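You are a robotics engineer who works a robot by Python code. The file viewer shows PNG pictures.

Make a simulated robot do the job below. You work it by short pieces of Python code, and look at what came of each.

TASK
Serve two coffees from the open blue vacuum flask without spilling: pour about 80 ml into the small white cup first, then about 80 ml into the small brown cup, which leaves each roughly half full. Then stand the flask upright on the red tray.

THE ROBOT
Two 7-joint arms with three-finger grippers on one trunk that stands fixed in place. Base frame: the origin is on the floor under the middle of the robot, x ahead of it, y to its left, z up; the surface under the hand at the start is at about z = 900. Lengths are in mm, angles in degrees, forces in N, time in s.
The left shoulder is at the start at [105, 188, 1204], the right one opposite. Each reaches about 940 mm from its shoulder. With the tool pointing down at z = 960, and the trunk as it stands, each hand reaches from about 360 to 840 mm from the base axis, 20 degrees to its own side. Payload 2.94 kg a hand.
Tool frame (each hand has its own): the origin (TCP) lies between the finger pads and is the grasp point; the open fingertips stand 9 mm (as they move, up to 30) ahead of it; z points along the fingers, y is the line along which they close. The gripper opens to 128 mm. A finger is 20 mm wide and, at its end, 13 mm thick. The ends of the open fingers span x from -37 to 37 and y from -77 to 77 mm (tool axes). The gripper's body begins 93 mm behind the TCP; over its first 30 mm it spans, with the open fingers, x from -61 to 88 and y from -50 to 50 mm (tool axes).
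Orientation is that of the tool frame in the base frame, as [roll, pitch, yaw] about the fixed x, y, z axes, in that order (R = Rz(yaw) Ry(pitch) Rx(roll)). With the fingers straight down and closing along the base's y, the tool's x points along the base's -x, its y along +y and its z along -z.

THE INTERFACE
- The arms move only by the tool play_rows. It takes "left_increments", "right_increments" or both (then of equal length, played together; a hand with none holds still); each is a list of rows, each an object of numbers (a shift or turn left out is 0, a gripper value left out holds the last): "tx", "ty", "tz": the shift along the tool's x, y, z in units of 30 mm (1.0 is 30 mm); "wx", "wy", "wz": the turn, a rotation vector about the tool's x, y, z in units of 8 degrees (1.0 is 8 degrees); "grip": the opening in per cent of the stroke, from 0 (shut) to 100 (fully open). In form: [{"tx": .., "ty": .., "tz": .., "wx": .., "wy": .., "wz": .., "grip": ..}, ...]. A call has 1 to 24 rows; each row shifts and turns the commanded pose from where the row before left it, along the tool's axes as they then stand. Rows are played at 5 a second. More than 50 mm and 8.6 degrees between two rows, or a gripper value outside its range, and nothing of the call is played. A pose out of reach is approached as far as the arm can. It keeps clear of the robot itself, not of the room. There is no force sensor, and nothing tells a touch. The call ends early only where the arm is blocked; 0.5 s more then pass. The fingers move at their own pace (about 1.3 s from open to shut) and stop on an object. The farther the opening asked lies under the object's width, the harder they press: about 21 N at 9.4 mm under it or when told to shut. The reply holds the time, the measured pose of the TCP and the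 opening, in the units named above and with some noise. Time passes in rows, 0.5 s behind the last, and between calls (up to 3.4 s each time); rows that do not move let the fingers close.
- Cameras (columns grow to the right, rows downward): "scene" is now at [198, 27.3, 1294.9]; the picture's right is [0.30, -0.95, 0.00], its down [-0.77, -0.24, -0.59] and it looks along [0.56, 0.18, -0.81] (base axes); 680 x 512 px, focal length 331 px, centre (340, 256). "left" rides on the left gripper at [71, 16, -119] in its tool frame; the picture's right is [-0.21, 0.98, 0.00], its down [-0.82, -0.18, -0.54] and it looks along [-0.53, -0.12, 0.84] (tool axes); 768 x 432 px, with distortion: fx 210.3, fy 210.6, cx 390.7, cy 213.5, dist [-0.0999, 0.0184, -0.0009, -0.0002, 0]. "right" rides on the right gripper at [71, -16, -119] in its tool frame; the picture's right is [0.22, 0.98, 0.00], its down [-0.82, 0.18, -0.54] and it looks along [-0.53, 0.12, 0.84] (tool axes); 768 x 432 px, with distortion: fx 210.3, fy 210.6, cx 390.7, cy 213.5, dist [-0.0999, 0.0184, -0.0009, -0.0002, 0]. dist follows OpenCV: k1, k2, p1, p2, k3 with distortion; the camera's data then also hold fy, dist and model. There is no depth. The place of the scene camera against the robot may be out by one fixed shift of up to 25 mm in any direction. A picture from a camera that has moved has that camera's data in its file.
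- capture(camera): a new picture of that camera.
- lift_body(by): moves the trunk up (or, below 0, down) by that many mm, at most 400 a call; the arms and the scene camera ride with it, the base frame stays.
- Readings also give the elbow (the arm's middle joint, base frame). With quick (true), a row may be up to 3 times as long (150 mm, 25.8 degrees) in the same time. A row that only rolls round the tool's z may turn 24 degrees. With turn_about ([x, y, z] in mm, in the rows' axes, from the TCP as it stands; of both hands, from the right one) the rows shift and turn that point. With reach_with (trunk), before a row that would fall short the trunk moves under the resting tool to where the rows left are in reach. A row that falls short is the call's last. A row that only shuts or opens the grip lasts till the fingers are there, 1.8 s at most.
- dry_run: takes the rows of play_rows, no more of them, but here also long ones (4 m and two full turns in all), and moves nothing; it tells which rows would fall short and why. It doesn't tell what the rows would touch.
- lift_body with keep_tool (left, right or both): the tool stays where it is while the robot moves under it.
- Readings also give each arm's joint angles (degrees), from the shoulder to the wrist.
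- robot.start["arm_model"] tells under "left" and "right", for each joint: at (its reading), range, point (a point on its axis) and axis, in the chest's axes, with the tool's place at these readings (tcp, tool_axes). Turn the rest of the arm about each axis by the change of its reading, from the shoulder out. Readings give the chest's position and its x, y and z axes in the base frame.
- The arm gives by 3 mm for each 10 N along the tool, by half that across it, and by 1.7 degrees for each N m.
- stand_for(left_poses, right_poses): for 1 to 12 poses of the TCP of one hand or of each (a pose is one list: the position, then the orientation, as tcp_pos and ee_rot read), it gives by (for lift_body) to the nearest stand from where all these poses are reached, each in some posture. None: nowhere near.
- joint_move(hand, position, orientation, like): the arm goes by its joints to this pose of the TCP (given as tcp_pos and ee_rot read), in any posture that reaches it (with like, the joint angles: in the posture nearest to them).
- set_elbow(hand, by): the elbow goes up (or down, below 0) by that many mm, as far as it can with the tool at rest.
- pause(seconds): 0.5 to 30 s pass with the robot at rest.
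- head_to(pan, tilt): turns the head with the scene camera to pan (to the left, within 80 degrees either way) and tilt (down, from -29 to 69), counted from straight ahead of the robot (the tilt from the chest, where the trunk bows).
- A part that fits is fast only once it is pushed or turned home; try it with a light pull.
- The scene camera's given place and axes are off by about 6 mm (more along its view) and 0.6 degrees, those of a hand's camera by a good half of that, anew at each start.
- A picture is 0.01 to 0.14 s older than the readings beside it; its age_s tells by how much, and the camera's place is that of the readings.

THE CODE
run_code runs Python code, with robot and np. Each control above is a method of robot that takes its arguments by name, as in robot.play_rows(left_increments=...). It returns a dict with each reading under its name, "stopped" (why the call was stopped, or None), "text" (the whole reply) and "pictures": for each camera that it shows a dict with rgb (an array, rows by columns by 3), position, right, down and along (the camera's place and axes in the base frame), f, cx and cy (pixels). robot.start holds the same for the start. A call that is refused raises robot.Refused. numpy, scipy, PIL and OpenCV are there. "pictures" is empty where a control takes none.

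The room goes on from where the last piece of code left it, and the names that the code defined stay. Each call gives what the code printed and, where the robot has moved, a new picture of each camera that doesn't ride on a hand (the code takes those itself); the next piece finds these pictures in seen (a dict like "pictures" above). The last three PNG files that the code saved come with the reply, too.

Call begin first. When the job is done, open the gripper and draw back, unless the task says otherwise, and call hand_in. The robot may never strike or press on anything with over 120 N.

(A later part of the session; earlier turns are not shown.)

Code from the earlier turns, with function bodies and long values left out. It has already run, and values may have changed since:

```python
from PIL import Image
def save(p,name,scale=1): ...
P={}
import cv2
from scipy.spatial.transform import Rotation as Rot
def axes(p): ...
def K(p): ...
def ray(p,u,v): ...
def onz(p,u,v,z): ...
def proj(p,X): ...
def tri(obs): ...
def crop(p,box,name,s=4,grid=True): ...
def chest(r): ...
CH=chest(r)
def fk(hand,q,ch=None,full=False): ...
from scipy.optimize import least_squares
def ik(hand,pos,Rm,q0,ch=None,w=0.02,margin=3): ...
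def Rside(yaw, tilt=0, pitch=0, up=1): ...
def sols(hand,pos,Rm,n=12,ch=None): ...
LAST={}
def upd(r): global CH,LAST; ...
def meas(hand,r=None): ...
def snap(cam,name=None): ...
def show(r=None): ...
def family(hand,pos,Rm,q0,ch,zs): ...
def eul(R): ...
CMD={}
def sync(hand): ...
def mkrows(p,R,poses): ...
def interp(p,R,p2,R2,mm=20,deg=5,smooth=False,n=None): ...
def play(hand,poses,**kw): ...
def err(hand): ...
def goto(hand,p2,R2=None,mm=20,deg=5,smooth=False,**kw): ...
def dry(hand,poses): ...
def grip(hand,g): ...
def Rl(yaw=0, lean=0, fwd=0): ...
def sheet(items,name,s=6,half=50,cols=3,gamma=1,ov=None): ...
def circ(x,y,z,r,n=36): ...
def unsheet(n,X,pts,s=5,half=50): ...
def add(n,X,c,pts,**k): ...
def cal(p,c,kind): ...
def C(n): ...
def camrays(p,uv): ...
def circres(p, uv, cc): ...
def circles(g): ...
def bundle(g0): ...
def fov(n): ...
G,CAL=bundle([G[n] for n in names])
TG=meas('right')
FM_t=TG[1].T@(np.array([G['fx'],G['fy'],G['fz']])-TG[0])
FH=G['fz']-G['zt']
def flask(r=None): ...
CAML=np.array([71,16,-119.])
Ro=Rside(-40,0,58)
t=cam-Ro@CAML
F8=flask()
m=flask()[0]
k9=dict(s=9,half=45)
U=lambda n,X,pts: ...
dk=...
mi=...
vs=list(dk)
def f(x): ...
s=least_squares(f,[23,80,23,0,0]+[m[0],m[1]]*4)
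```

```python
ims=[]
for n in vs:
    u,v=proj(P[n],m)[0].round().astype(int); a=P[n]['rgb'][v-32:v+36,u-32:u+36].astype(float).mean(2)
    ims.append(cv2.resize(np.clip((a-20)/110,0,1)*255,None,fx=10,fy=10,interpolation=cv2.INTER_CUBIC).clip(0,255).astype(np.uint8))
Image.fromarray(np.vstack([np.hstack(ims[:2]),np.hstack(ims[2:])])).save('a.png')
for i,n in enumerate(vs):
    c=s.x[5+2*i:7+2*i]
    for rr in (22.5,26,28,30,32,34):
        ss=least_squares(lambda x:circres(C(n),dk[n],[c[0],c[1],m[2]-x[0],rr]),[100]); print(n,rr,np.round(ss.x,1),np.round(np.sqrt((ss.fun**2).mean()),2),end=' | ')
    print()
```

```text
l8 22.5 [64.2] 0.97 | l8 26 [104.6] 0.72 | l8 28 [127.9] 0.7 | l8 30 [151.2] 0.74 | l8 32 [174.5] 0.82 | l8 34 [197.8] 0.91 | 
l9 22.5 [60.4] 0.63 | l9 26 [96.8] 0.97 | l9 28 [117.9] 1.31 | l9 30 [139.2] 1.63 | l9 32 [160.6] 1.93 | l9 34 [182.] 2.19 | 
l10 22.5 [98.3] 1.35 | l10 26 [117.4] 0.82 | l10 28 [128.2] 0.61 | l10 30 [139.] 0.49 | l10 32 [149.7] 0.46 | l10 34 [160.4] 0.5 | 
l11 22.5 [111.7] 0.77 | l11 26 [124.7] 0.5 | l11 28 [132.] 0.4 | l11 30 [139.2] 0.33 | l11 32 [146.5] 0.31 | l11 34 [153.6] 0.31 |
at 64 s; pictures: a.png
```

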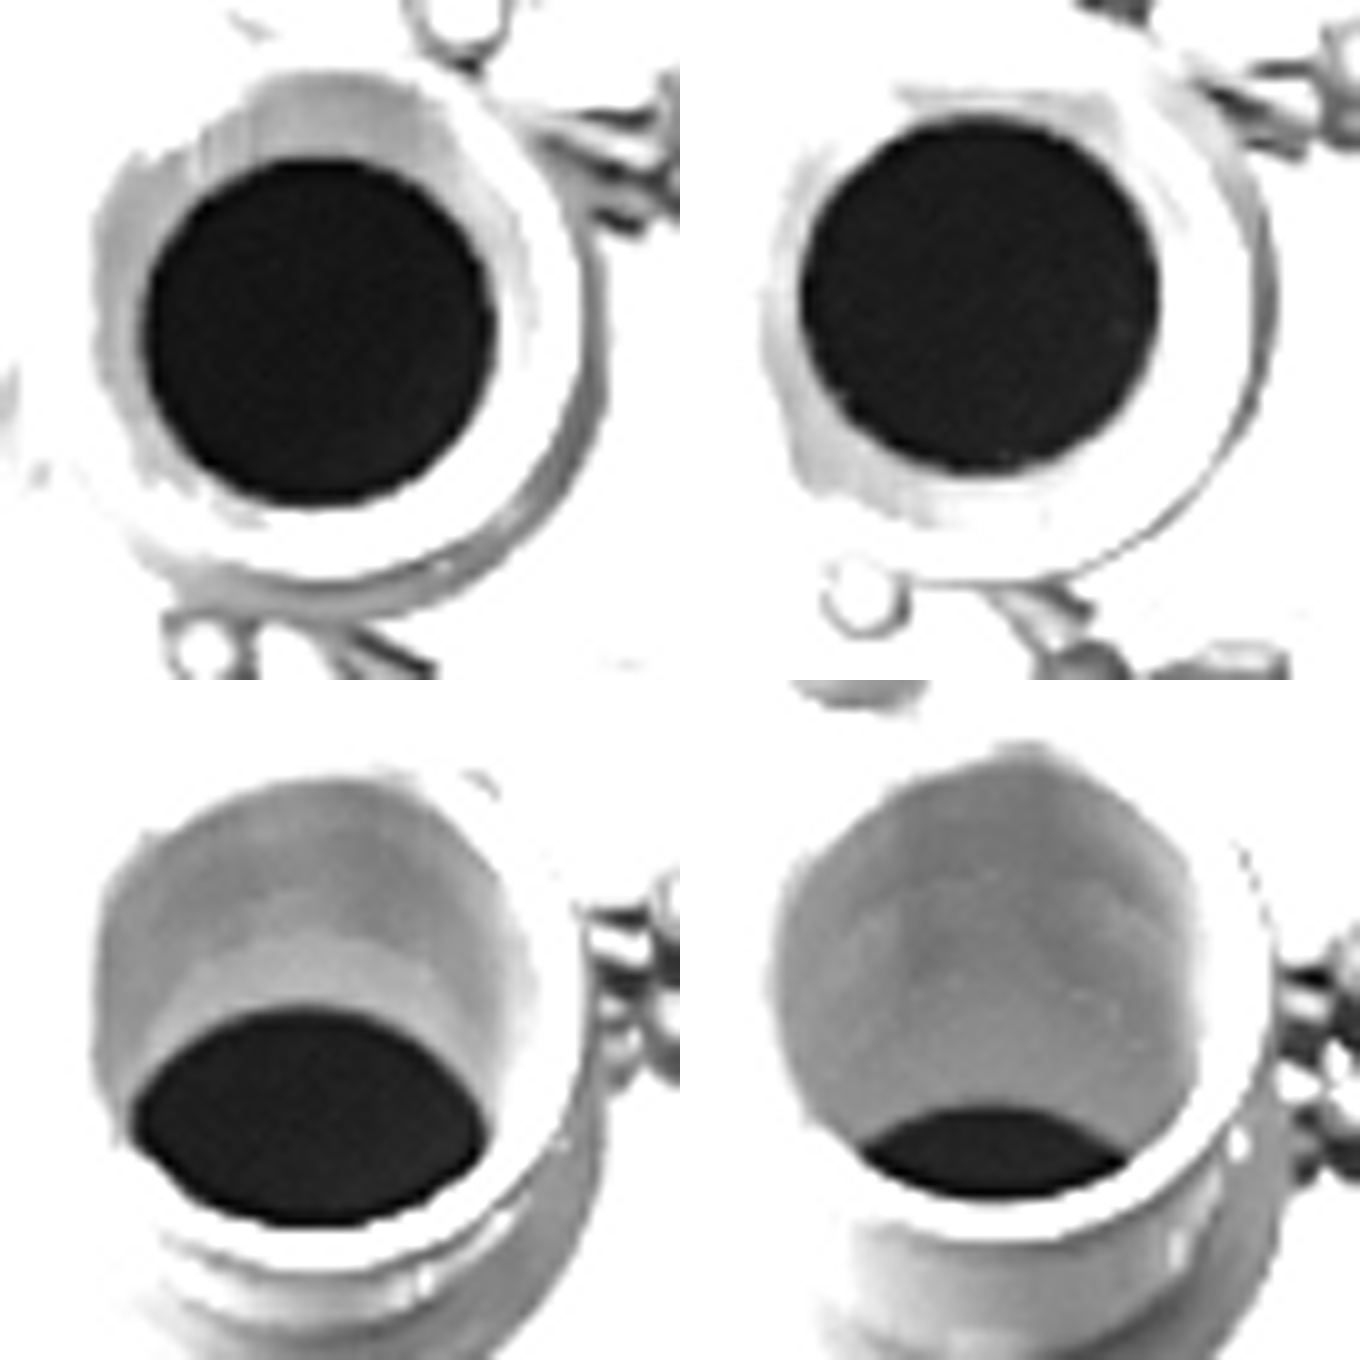

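```python
goto('left',[500,150,1330],Ro,mm=30)
ub={'s1':np.array([(980,262),(1040,296),(1110,309),(1180,310)])/2,'s3':np.array([(710,292),(745,322),(800,331),(850,322)])/2,'s2':np.array([(628,475),(670,500),(730,507),(790,493)])/2,'l8':np.array([(655,15),(680,43),(720,57),(765,48),(800,20)])/1.5}
s=least_squares(lambda x:np.concatenate([circres(C(n),ub[n],x) for n in ub]),[770,-580,1060,125]); print('urn',s.x,s.fun.std()); URN=s.x
def Vret(th,h=0,rn=22.7,rb=33,L=243):
    d=np.arange(.25,L,.5); r=np.interp(d,[0,58,66,L],[rn,rn,rb,rb]); t=np.radians(th)
    w=np.clip(r-rn+(d*np.cos(t)+h)/np.sin(t),0,2*r); A=r*r*np.arccos((r-w)/r)-(r-w)*np.sqrt(np.maximum(2*r*w-w*w,0))
    return A.sum()*.5/1000
print([(t,round(Vret(t))) for t in range(76,93)])
print('V0',np.pi*33**2*(243-152)/1000)
Rz=lambda a:Rot.from_euler('z',a,degrees=True).as_matrix(); Rx=lambda a:Rot.from_euler('x',a,degrees=True).as_matrix()
def pourpose(cup,psi,th,phi,back=8,zl=None,zmin=991):
    R=Rz(psi-90)@Rx(-th)@Rz(phi)@TG[1]; d=Rz(psi)@[1,0,0]; t=np.radians(th)
    if zl is None: zl=max(zmin,932+FH*np.cos(t)+10.5*np.sin(t))
    lip=np.array([cup[0],cup[1],zl])-back*d
    mouth=lip-27.5*(np.cos(t)*d-np.sin(t)*np.array([0,0,1.]))
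    return mouth-R@FM_t,R
WC=np.array([G['wx'],G['wy']]); BC=np.array([G['bx'],G['by']])
for nm,cup,psi in(('white',WC,108),('brown',BC,82)):
  for phi in (0,15):
    print(nm,phi)
    for th in (0,40,70,90):
        p,R=pourpose(cup,psi,th,phi,back=8+(max(0,70-th))*1.3,zl=None if th>60 else 1010+FH*np.cos(np.radians(th)))
        print('  ',th,p,end=''); family('right',p,R,np.array([50,70,-80,125,-40,-70,-70-th*.8]),CH,[1250])
```

```text
left at [ 500.4  149.3 1326.9] err [ 0.4 -0.7 -3.1] [-0.2 -0.2 -0. ]
urn [ 750.2 -580.9 1051.3  108.3] 0.7475400805675567
[(76, 479), (77, 454), (78, 426), (79, 396), (80, 365), (81, 333), (82, 300), (83, 267), (84, 235), (85, 203), (86, 172), (87, 142), (88, 113), (89, 86), (90, 61), (91, 40), (92, 22)]
V0 311.3286903780949
white 0
   0 [ 500.3 -208.  1145. ]    [ 16.6  78.9 -35.4 137.5 -27.6 -40.8 -84.4] err 0.0 elbow [  83.7 -547.9 1250. ]
   40 [ 505.5 -223.9 1131.2]    [  20.4   78.9  -43.5  136.   -35.6  -48.2 -117.7] err 0.0 elbow [  94.9 -545.7 1250. ]
   70 [ 500.6 -208.7 1014.1]    [  54.6   69.6 -101.2  121.3  -56.5  -74.8 -121.4] err 0.0 elbow [ 215.6 -497.6 1250. ]
   90 [ 499.8 -206.4 1018.8]    [  57.2   68.  -105.2  120.4  -58.   -79.3 -139.6] err 0.0 elbow [ 227.6 -489.8 1250. ]
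white 15
   0 [ 500.3 -207.8 1145. ]    [  7.3  78.8 -21.9 129.7 -32.5 -13.3 -79.7] err 0.0 elbow [  53.7 -552.1 1250. ]
   40 [ 505.5 -223.8 1131.1]    [   8.9   78.7  -21.4  133.2   -2.5  -26.1 -146. ] err 0.0 elbow [  59.3 -551.5 1250. ]
   70 [ 500.6 -208.7 1014. ]    [  37.3   76.5  -72.5  127.2  -39.5  -49.6 -140.4] err 0.0 elbow [ 148.7 -530.2 1250. ]
   90 [ 499.9 -206.4 1018.6]    [  44.4   74.2  -81.6  128.6  -39.1  -61.6 -159.1] err 0.0 elbow [ 175.2 -519.2 1250. ]
brown 0
   0 [ 603.6 -338.4 1145. ]    [ 30.4  76.3 -41.1 121.6 -18.3 -56.8 -82.8] err 0.0 elbow [ 134.4 -535.1 1250. ]
   40 [ 601.3 -355.1 1131.2]    [  33.4   76.   -47.7  120.   -23.1  -63.3 -117.5] err 0.0 elbow [ 143.9 -531.9 1250. ]
   70 [ 603.5 -339.2 1014.1]    [  57.1   67.   -92.9  105.5  -34.4  -79.3 -120.5] err 0.0 elbow [ 235.4 -484.5 1250. ]
   90 [ 603.9 -336.8 1018.8]    [  58.9   65.8  -95.9  104.5  -35.7  -82.6 -138.6] err 0.0 elbow [ 244.  -478.2 1250. ]
brown 15
   0 [ 603.7 -338.3 1145. ]    [ 18.7  78.  -27.9 117.  -21.3 -31.1 -82.8] err 0.0 elbow [  93.3 -546.  1250. ]
   40 [ 601.4 -355.  1131.1]    [  21.3   77.5  -28.   119.4   -3.8  -42.7 -135.9] err 0.0 elbow [ 103.1 -543.8 1250. ]
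   70 [ 603.6 -339.2 1014. ]    [  44.9   73.1  -70.5  111.4  -22.1  -60.  -138.7] err 0.0 elbow [ 184.1 -515.  1250. ]
   90 [ 603.9 -336.8 1018.6]    [  49.9   70.7  -76.2  111.5  -20.6  -69.5 -157.1] err 0.0 elbow [ 206.1 -503.3 1250. ]
at 66 s; pictures: scene
```

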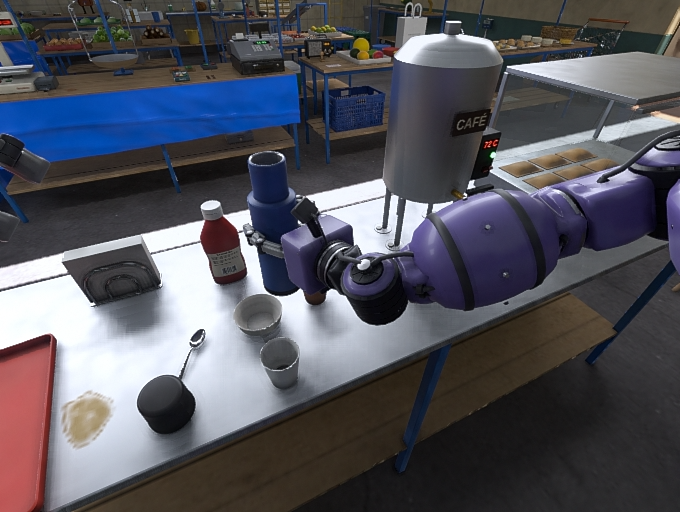

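```python
PSI,PHI,CUP=108,8,WC
p0,R0=pourpose(CUP,PSI,0,0,back=120,zl=1010+FH); print(p0)
p1,R1=pourpose(CUP,PSI,60,PHI,back=15,zl=1135); print(p1)
path1=interp(*CMD['right'],p0,R0,mm=15,smooth=True); path2=interp(p0,R0,p1,R1,mm=15,deg=3,smooth=True)
print(len(path1),len(path2))
dry('right',(path1+path2)[1::2])
play('right',path1); 
play('right',interp(p0,R0,p1,R1,n=24,smooth=True)); show(); print(err('right'))
def tilt(r=None): return float(np.degrees(np.arccos(flask(r)[1][2])))
print(tilt())
snap('right','r9')
a=P['r8']['rgb'].astype(float); b=P['r9']['rgb'].astype(float)
Image.fromarray(np.dstack([a.mean(2),b.mean(2),b.mean(2)]).astype(np.uint8)).resize((1536,864)).save('a.png')
```

```text
[ 506.8 -227.9 1145. ]
[ 501.5 -211.3 1100.4]
13 31
every row is in reach
t 73.8 stopped None chest [-8.8, -0.2, 1334.9]
  left [501.4, 149.2, 1327.9] [-179.9, -32.0, -40.0] 127.9 [100.9, 86.8, -65.7, 119.0, -75.7, 68.0, 18.9] elbow [201.3, 492.8, 1468.1]
  right [498.0, -211.9, 1103.2] [102.3, -28.7, 99.0] 72.2 [62.2, 85.6, -95.0, 136.5, -40.7, -58.9, -119.8] elbow [175.5, -531.4, 1340.8]
(array([-3.5, -0.6,  2.8]), array([0.2, 0.1, 0.1]))
59.78683711651481
at 74 s; pictures: scene, a.png
```

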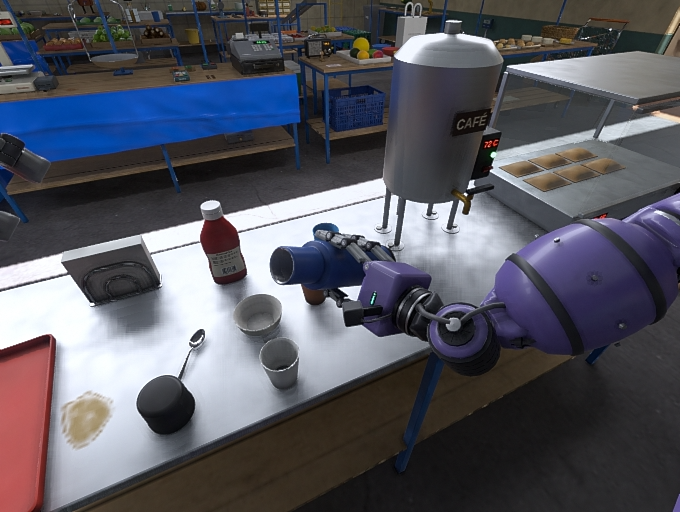

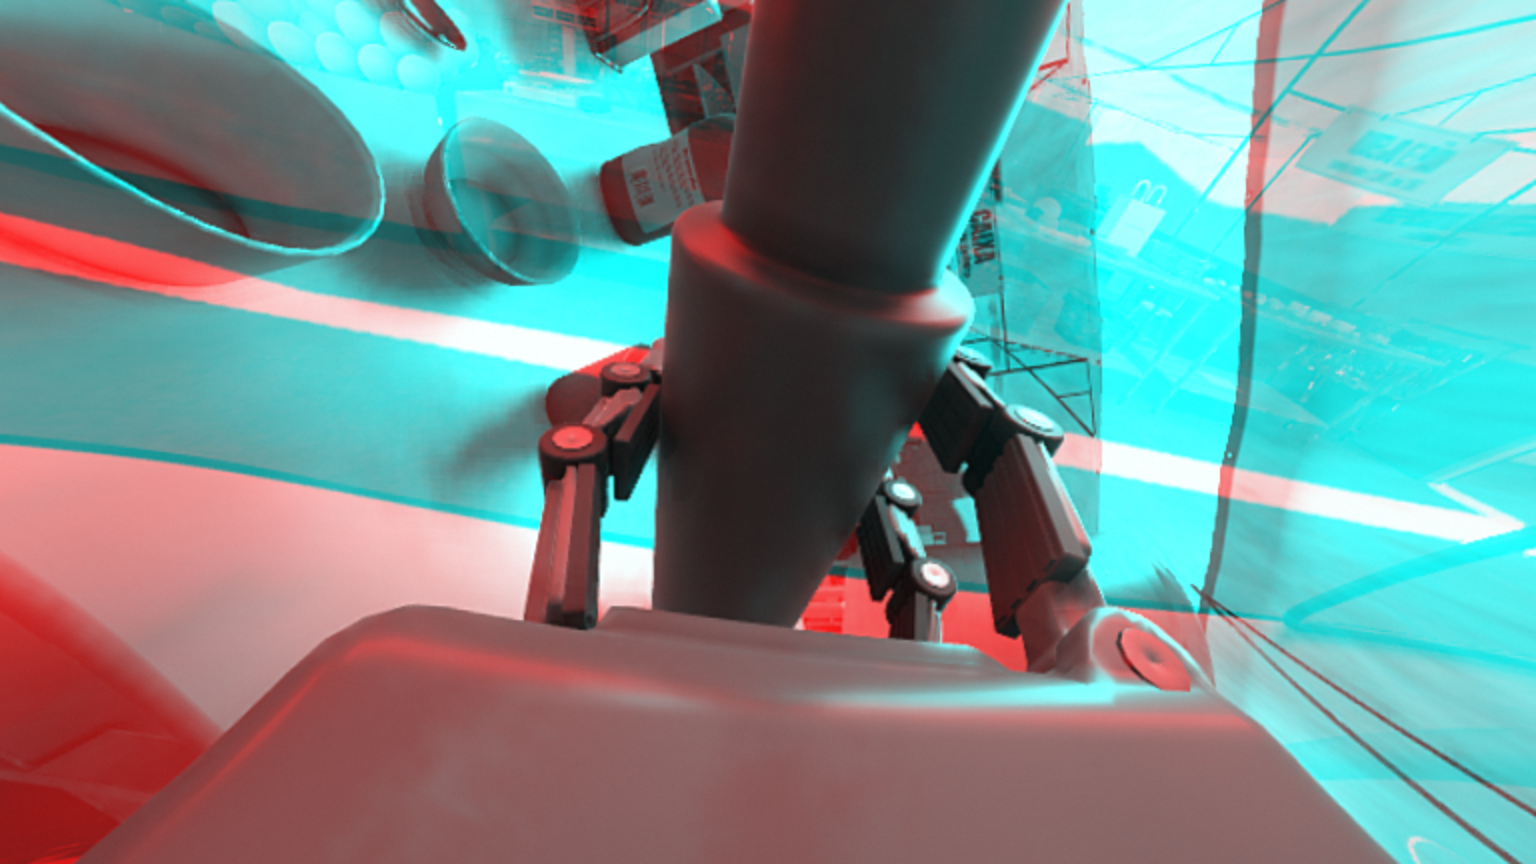

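```python
def obspose(cup,yaw,pitch,h,v):
    R=Rside(yaw,0,pitch); cam=np.r_[cup,977]+np.r_[-h*(Rz(yaw)@[1,0,0])[:2],v]
    return cam-R@CAML,R
pl,Rlo=obspose(WC,-65,52,135,190); print(pl)
grip('left',25)
goto('left',pl+[0,60,120],Rlo,mm=30)
goto('left',pl,Rlo,mm=20)
OFF=np.array([3.5,.5,-2.])
def setpour(th,n=None,mm=10,deg=2,smooth=True,**k):
    p,R=pourpose(CUP,PSI,th,PHI,**k); return play('right',interp(*CMD['right'],p+OFF,R,mm,deg,smooth,n))
setpour(68,zl=1045); show(); print(err('right'),tilt())
upd(robot.head_to(pan=-12,tilt=50))
snap('left','l12'); snap('scene','s6'); snap('right','r10')
def fcirc(r=None,d=0,rad=27.5,n=36):
    m,a=flask(r); u=np.cross(a,[0,0,1.]);u/=np.linalg.norm(u); v=np.cross(a,u); t=np.arange(n)*2*np.pi/n
    return m-d*a+rad*(np.outer(np.cos(t),u)+np.outer(np.sin(t),v))
P['lc']=C('l12'); P['sc']=C('s6')
ovs=[fcirc(),fcirc(d=61,rad=38),fcirc(d=FH,rad=38),circ(*WC,G['wz'],G['wr'])]
sheet([(n,[*WC,1020]) for n in('lc','sc')],'a.png',s=4,half=100,gamma=.7,ov=ovs)
save(P['l12'],'b.png',1.5)
```

```text
[ 425.4   25.8 1029.5]
left at [ 427.8   84.1 1147.3] err [ 2.4 -1.7 -2.2] [-0.1 -0.2  0.2]
left at [ 428.3   26.8 1028.4] err [ 2.9  1.  -1.1] [-0.1 -0.1  0.3]
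t 81.7 stopped None chest [-7.8, -0.1, 1335.4]
  left [427.0, 26.5, 1026.9] [180.0, -38.0, -64.8] 32.1 [70.2, 68.2, -79.0, 129.3, -120.5, 39.1, 21.2] elbow [271.0, 469.3, 1308.4]
  right [500.9, -206.9, 1025.8] [100.9, -20.7, 99.7] 72.2 [57.2, 75.7, -98.7, 126.8, -48.5, -64.3, -123.8] elbow [202.8, -512.5, 1285.6]
(array([-3. ,  0.8,  1. ]), array([0.1, 0. , 0.2])) 67.8869394980194
at 83 s; pictures: scene, a.png, b.png
```

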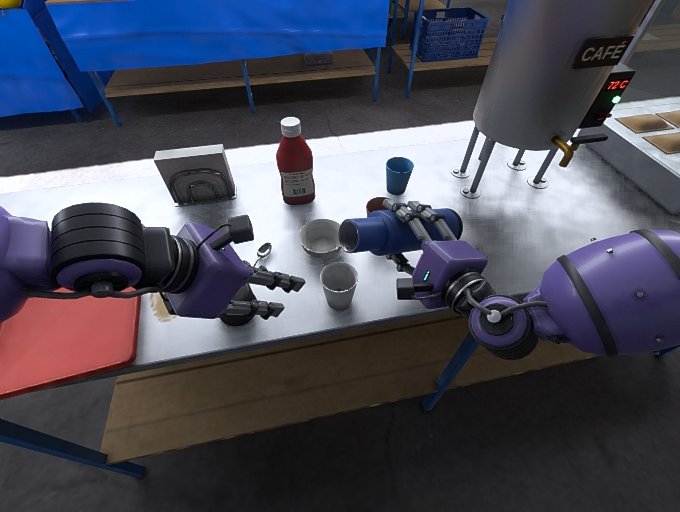

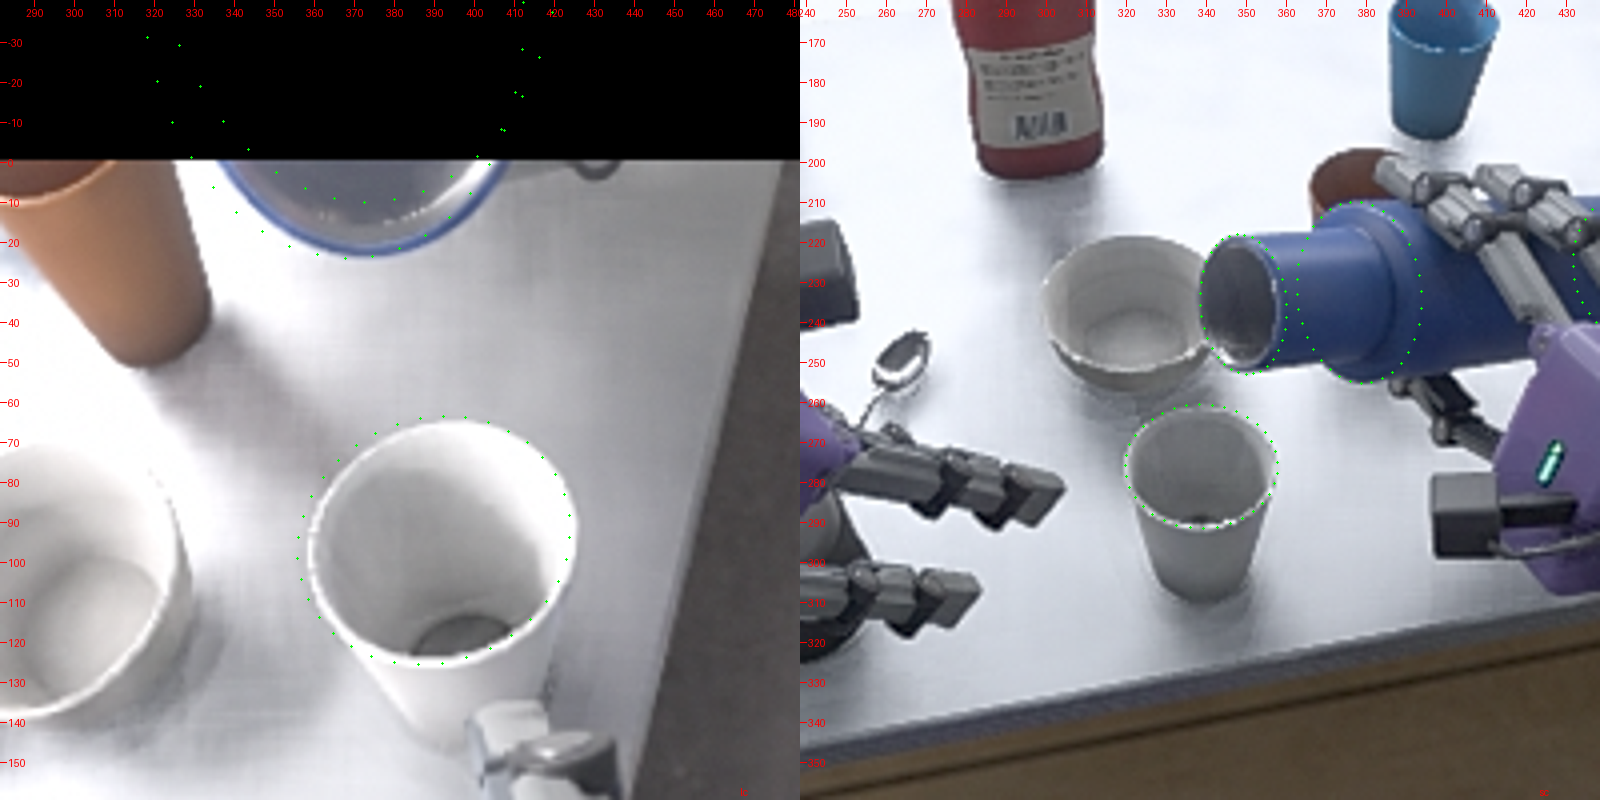

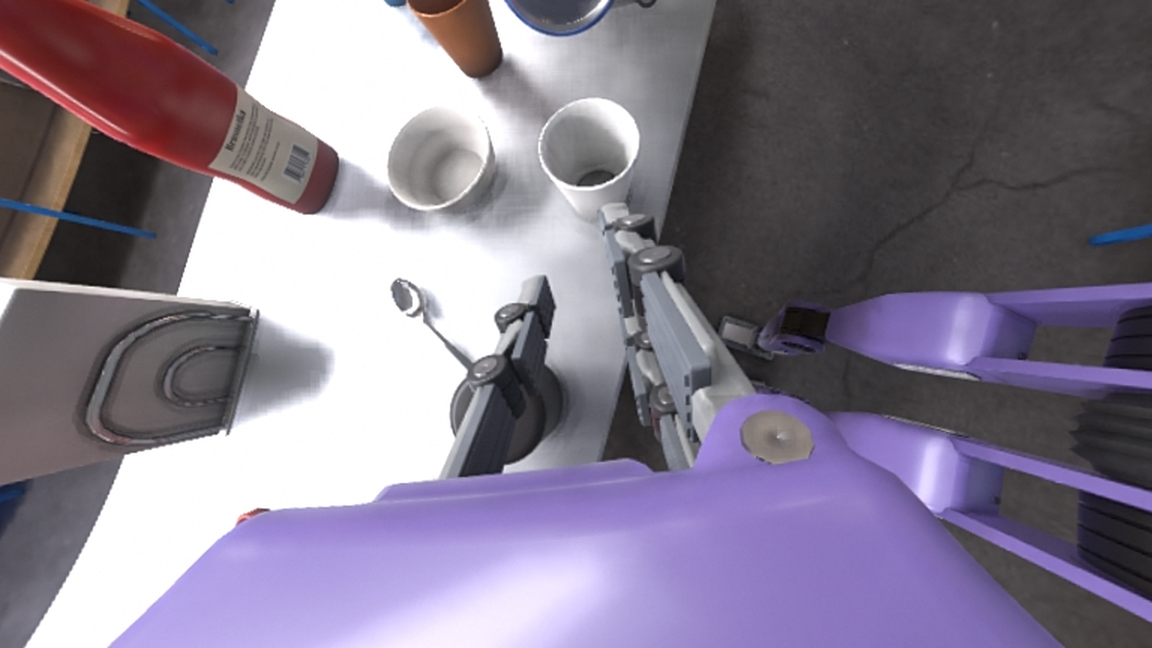

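```python
pl,Rlo=obspose(WC,-68,43,145,180); print(pl)
grip('left',70)
goto('left',pl,Rlo,mm=15)
setpour(75,mm=6,deg=1); upd(robot.pause(seconds=1)); print(err('right'),tilt())
NV=[0]
def look(tag=None,out='a.png',ov=True):
    NV[0]+=1; k=NV[0]; snap('left',f'lp{k}'); snap('scene',f'sp{k}')
    P['lc']=C(f'lp{k}'); P['sc']=C(f'sp{k}')
    z=G['wz']; lev=circ(*CUP,z-30,27.5,24)
    sheet([(n,[*CUP,995]) for n in('lc','sc')],out,s=6,half=65,gamma=.7,ov=[lev] if ov else [])
    return k
look()
```

```text
[ 435.7   17.1 1023.9]
left at [ 437.1   17.8 1021.3] err [ 1.4  0.7 -2.6] [ 0.2 -0.3  0.1]
(array([-3. , -0.1,  1. ]), array([0.2, 0. , 0.2])) 74.76720159312214
at 88 s; pictures: scene, a.png
```

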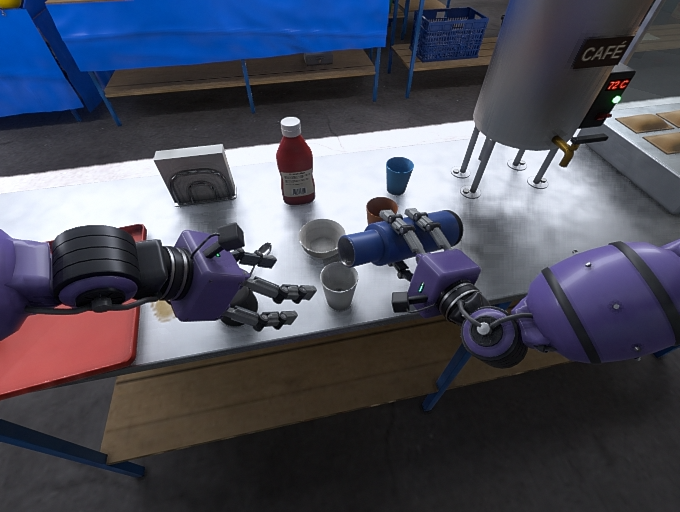

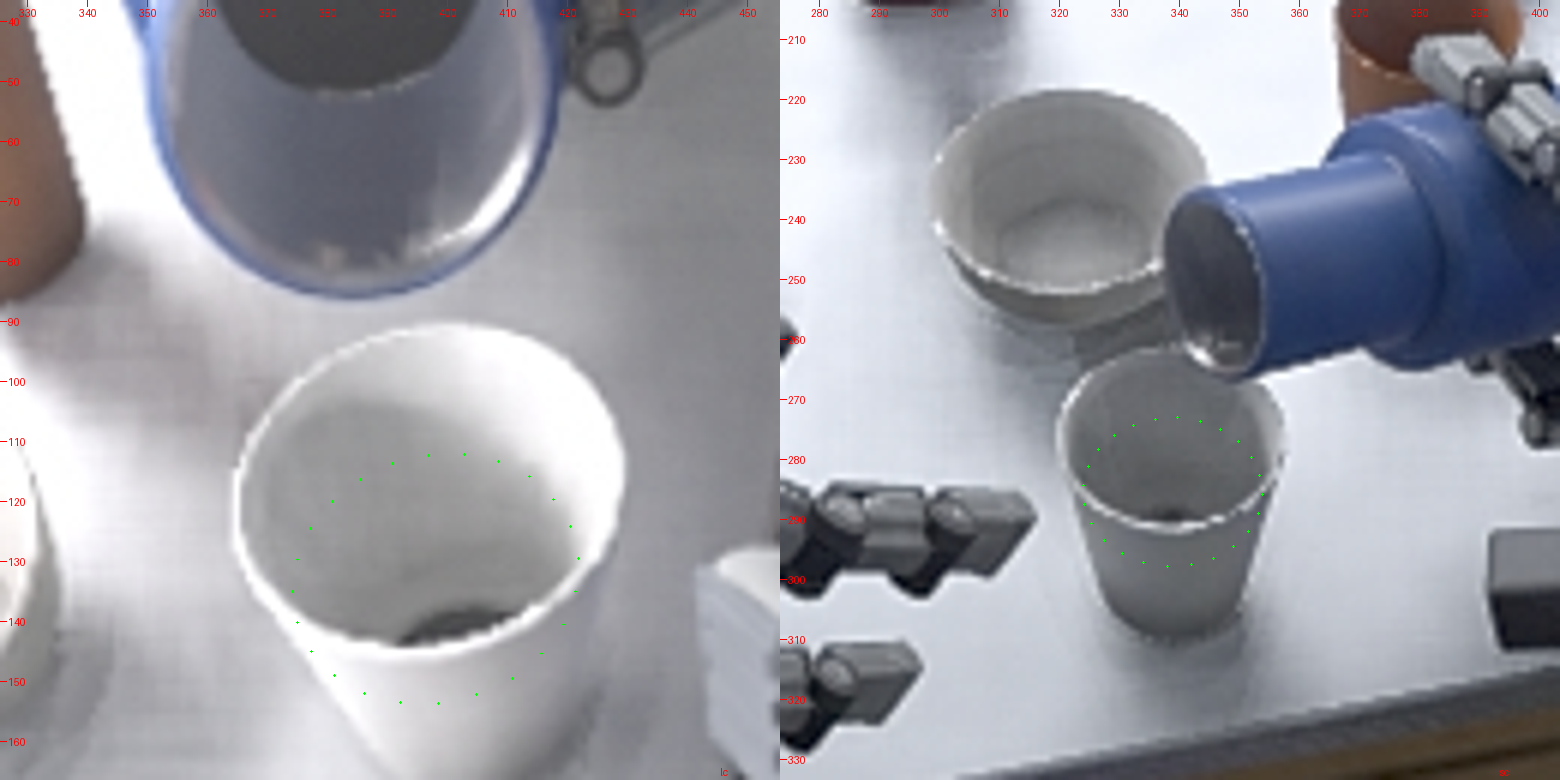

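```python
from scipy.optimize import brentq
def neckov():
    m,a=flask(); d=Rz(PSI)@[1,0,0]; dn=np.array([0,0,-1.]); dn=dn-a*(dn@a); dn/=np.linalg.norm(dn)
    return np.array([m+22.7*dn-a*k for k in range(0,70,10)])
def look2(out='a.png'):
    NV[0]+=1; k=NV[0]; snap('left',f'lp{k}'); snap('scene',f'sp{k}')
    P['lc']=C(f'lp{k}'); P['sc']=C(f'sp{k}')
    sheet([(n,[*CUP,1000]) for n in('lc','sc')],out,s=5,half=80,gamma=.7,ov=[neckov(),circ(*CUP,G['wz']-30,27.5,24)])
    return k
setpour(78,n=8); upd(robot.pause(seconds=1)); print(err('right'),tilt()); look2()
for th in (75,78,79,80): 
    h=brentq(lambda h:Vret(th,h)-311,-40,20); print(th,h,-h/np.cos(np.radians(th)))
```

```text
(array([-1.7,  0.7,  1.7]), array([0.2, 0.1, 0.1])) 77.77855056723719
75 -17.384425924249257 67.16826390176625
78 -9.393683325197184 45.18112131285112
79 -6.76785896456832 35.46928671372406
80 -4.181964905148596 24.08297605731229
at 91 s; pictures: scene, a.png
```

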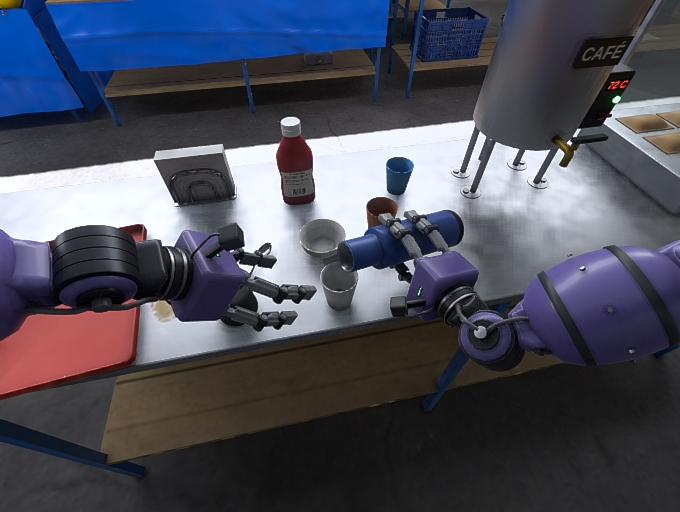

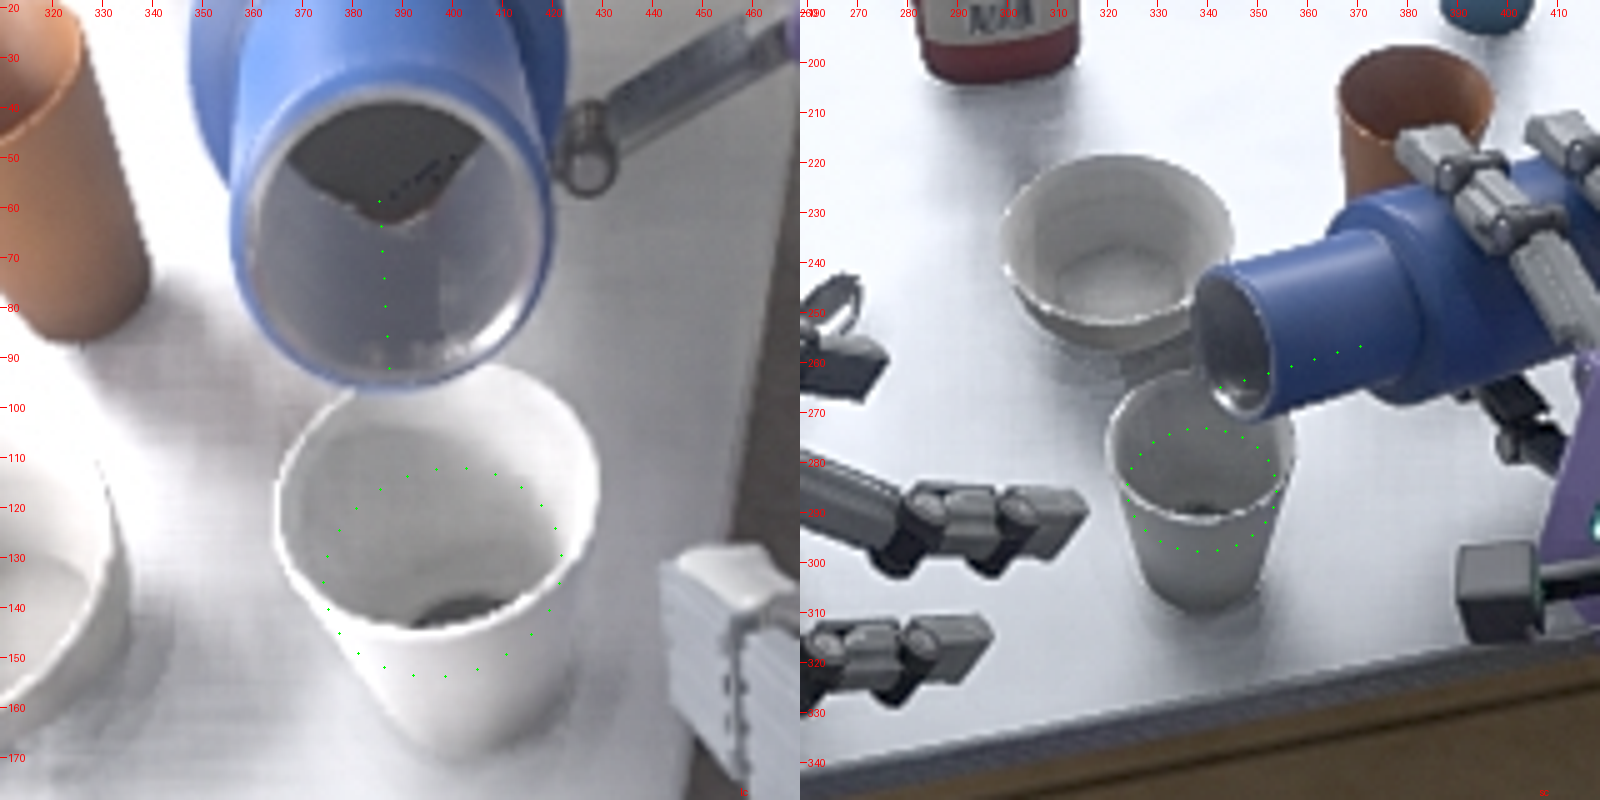

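```python
from scipy.ndimage import map_coordinates
RIN,RBI,DEP=31.8,21.7,72.0
def rin(d): return RIN+(RBI-RIN)*d/DEP
def vol(d):
    r=rin(d); return np.pi*(DEP-d)/3*(RBI**2+RBI*r+r*r)/1000
def unwrap(p,cc,azs,ds):
    o=np.array(p['position']); a0=np.arctan2(cc[1]-o[1],cc[0]-o[0]); A,D=np.meshgrid(a0+np.radians(azs),ds)
    X=np.c_[(cc[0]+rin(D)*np.cos(A)).ravel(),(cc[1]+rin(D)*np.sin(A)).ravel(),(cc[2]-D).ravel()]
    uv=proj(p,X); img=np.dstack([map_coordinates(p['rgb'][...,c].astype(float),[uv[:,1],uv[:,0]],order=1).reshape(A.shape) for c in range(3)])
    H=o+(X-o)*((cc[2]-o[2])/(X[:,2]-o[2]))[:,None]; vis=(np.hypot(H[:,0]-cc[0],H[:,1]-cc[1])<RIN-1.5).reshape(A.shape)
    return img,vis
setpour(80.5,n=8); upd(robot.pause(seconds=1)); print(err('right'),tilt()); look2()
rim=np.array(unsheet('lc',[*CUP,1000],[(275,515),(290,445),(320,405),(530,377),(580,420),(600,475),(580,550),(510,615),(420,641),(340,625),(290,575)],s=5,half=80))
s=least_squares(lambda x:circres(P['lc'],rim,[x[0],x[1],G['wz'],x[2]]),[*WC,33.5]); print(s.x,s.fun.std()); CCL=np.r_[s.x[:2],G['wz']]
print([(d,round(vol(d))) for d in range(0,72,4)])
```

```text
(array([-2.7, -0.3,  1.3]), array([-0.1,  0. ,  0.2])) 80.60620116261322
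[458.2 -85.7  33.5] 0.44516336300223114
[(0, 164), (4, 151), (8, 139), (12, 128), (16, 116), (20, 106), (24, 95), (28, 85), (32, 76), (36, 67), (40, 58), (44, 49), (48, 41), (52, 34), (56, 26), (60, 19), (64, 12), (68, 6)]
at 94 s; pictures: scene, a.png
```

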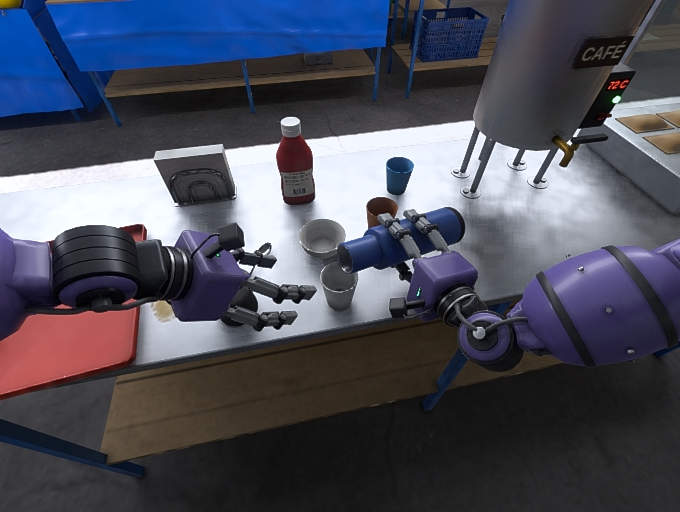

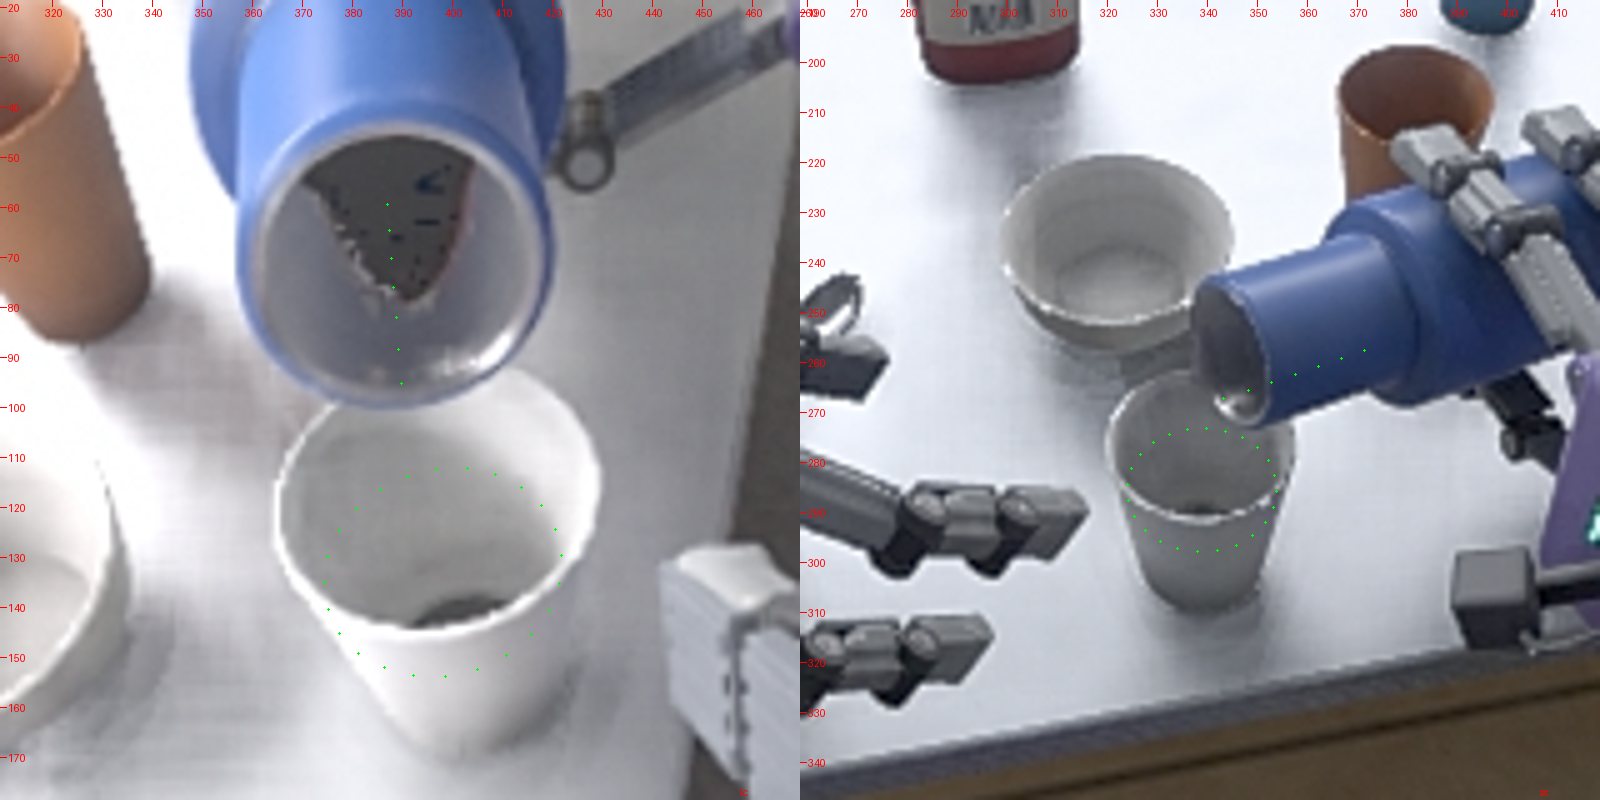

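```python
AZ=np.arange(-55,56,5.); DS=np.arange(10,76,.25)
def level(p,cc,thr=None):
    img,vis=unwrap(p,cc,AZ,DS); g=img[...,0]; out=[]
    for j in range(len(AZ)):
        v=g[vis[:,j],j]; d=DS[vis[:,j]]
        if len(v)<20: continue
        t=thr or 85
        if v[-3:].mean()>t: out.append(min(72,d[-1]+5)); continue
        k=np.nonzero(v>t)[0]
        out.append(d[k[-1]] if len(k) else d[0])
    return float(np.median(out)),out
print(level(P['lc'],CCL))
FR=[]
def frame(cc=None,**k):
    p=cal(snap('left'),CAL['l'],'l'); d,o=level(p,CCL if cc is None else cc,**k); FR.append((LAST['time'],tilt(),p,d)); print('t %.1f tilt %.2f depth %.1f vol %.0f'%(LAST['time'],tilt(),d,vol(d))); return vol(d)
def strip(fr,name='b.png',cols=5):
    for i,f in enumerate(fr): P[f'f{i}']=f[2]
    sheet([(f'f{i}',[*CUP,975]) for i in range(len(fr))],name,s=3,half=55,cols=cols,gamma=.7)
frame()
setpour(84.3,n=7); v=frame()
for i in range(12):
    if v>52: break
    upd(robot.pause(seconds=.5)); v=frame()
    if i==1: snap('scene','spour')
setpour(80.5,n=4); frame(); upd(robot.pause(seconds=1)); frame()
strip(FR); look2()
```

```text
(70.5, [np.float64(66.5), np.float64(70.0), 72, 72, np.float64(71.0), np.float64(71.25), np.float64(70.5), np.float64(70.25), np.float64(70.25), np.float64(70.5), np.float64(70.75), np.float64(70.75), np.float64(70.5), np.float64(70.25), np.float64(70.5), np.float64(70.5), np.float64(70.75), np.float64(71.25), np.float64(71.25), 72, 72, np.float64(70.0), np.float64(66.5)])
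t 93.8 tilt 80.61 depth 70.0 vol 3
t 95.4 tilt 84.03 depth 70.8 vol 2
t 96.0 tilt 84.03 depth 64.0 vol 12
t 96.6 tilt 84.03 depth 60.2 vol 19
t 97.2 tilt 84.03 depth 56.2 vol 26
t 97.8 tilt 84.03 depth 53.5 vol 31
t 98.5 tilt 84.03 depth 51.8 vol 34
t 99.1 tilt 84.03 depth 50.2 vol 37
t 99.7 tilt 84.03 depth 48.8 vol 40
t 100.3 tilt 84.03 depth 47.8 vol 42
t 100.8 tilt 84.03 depth 47.0 vol 43
t 101.5 tilt 84.03 depth 46.8 vol 44
t 102.1 tilt 84.03 depth 45.2 vol 47
t 102.7 tilt 84.03 depth 45.0 vol 47
t 104.0 tilt 80.72 depth 42.0 vol 54
t 105.0 tilt 80.72 depth 42.5 vol 52
at 105 s; pictures: scene, b.png, a.png
```

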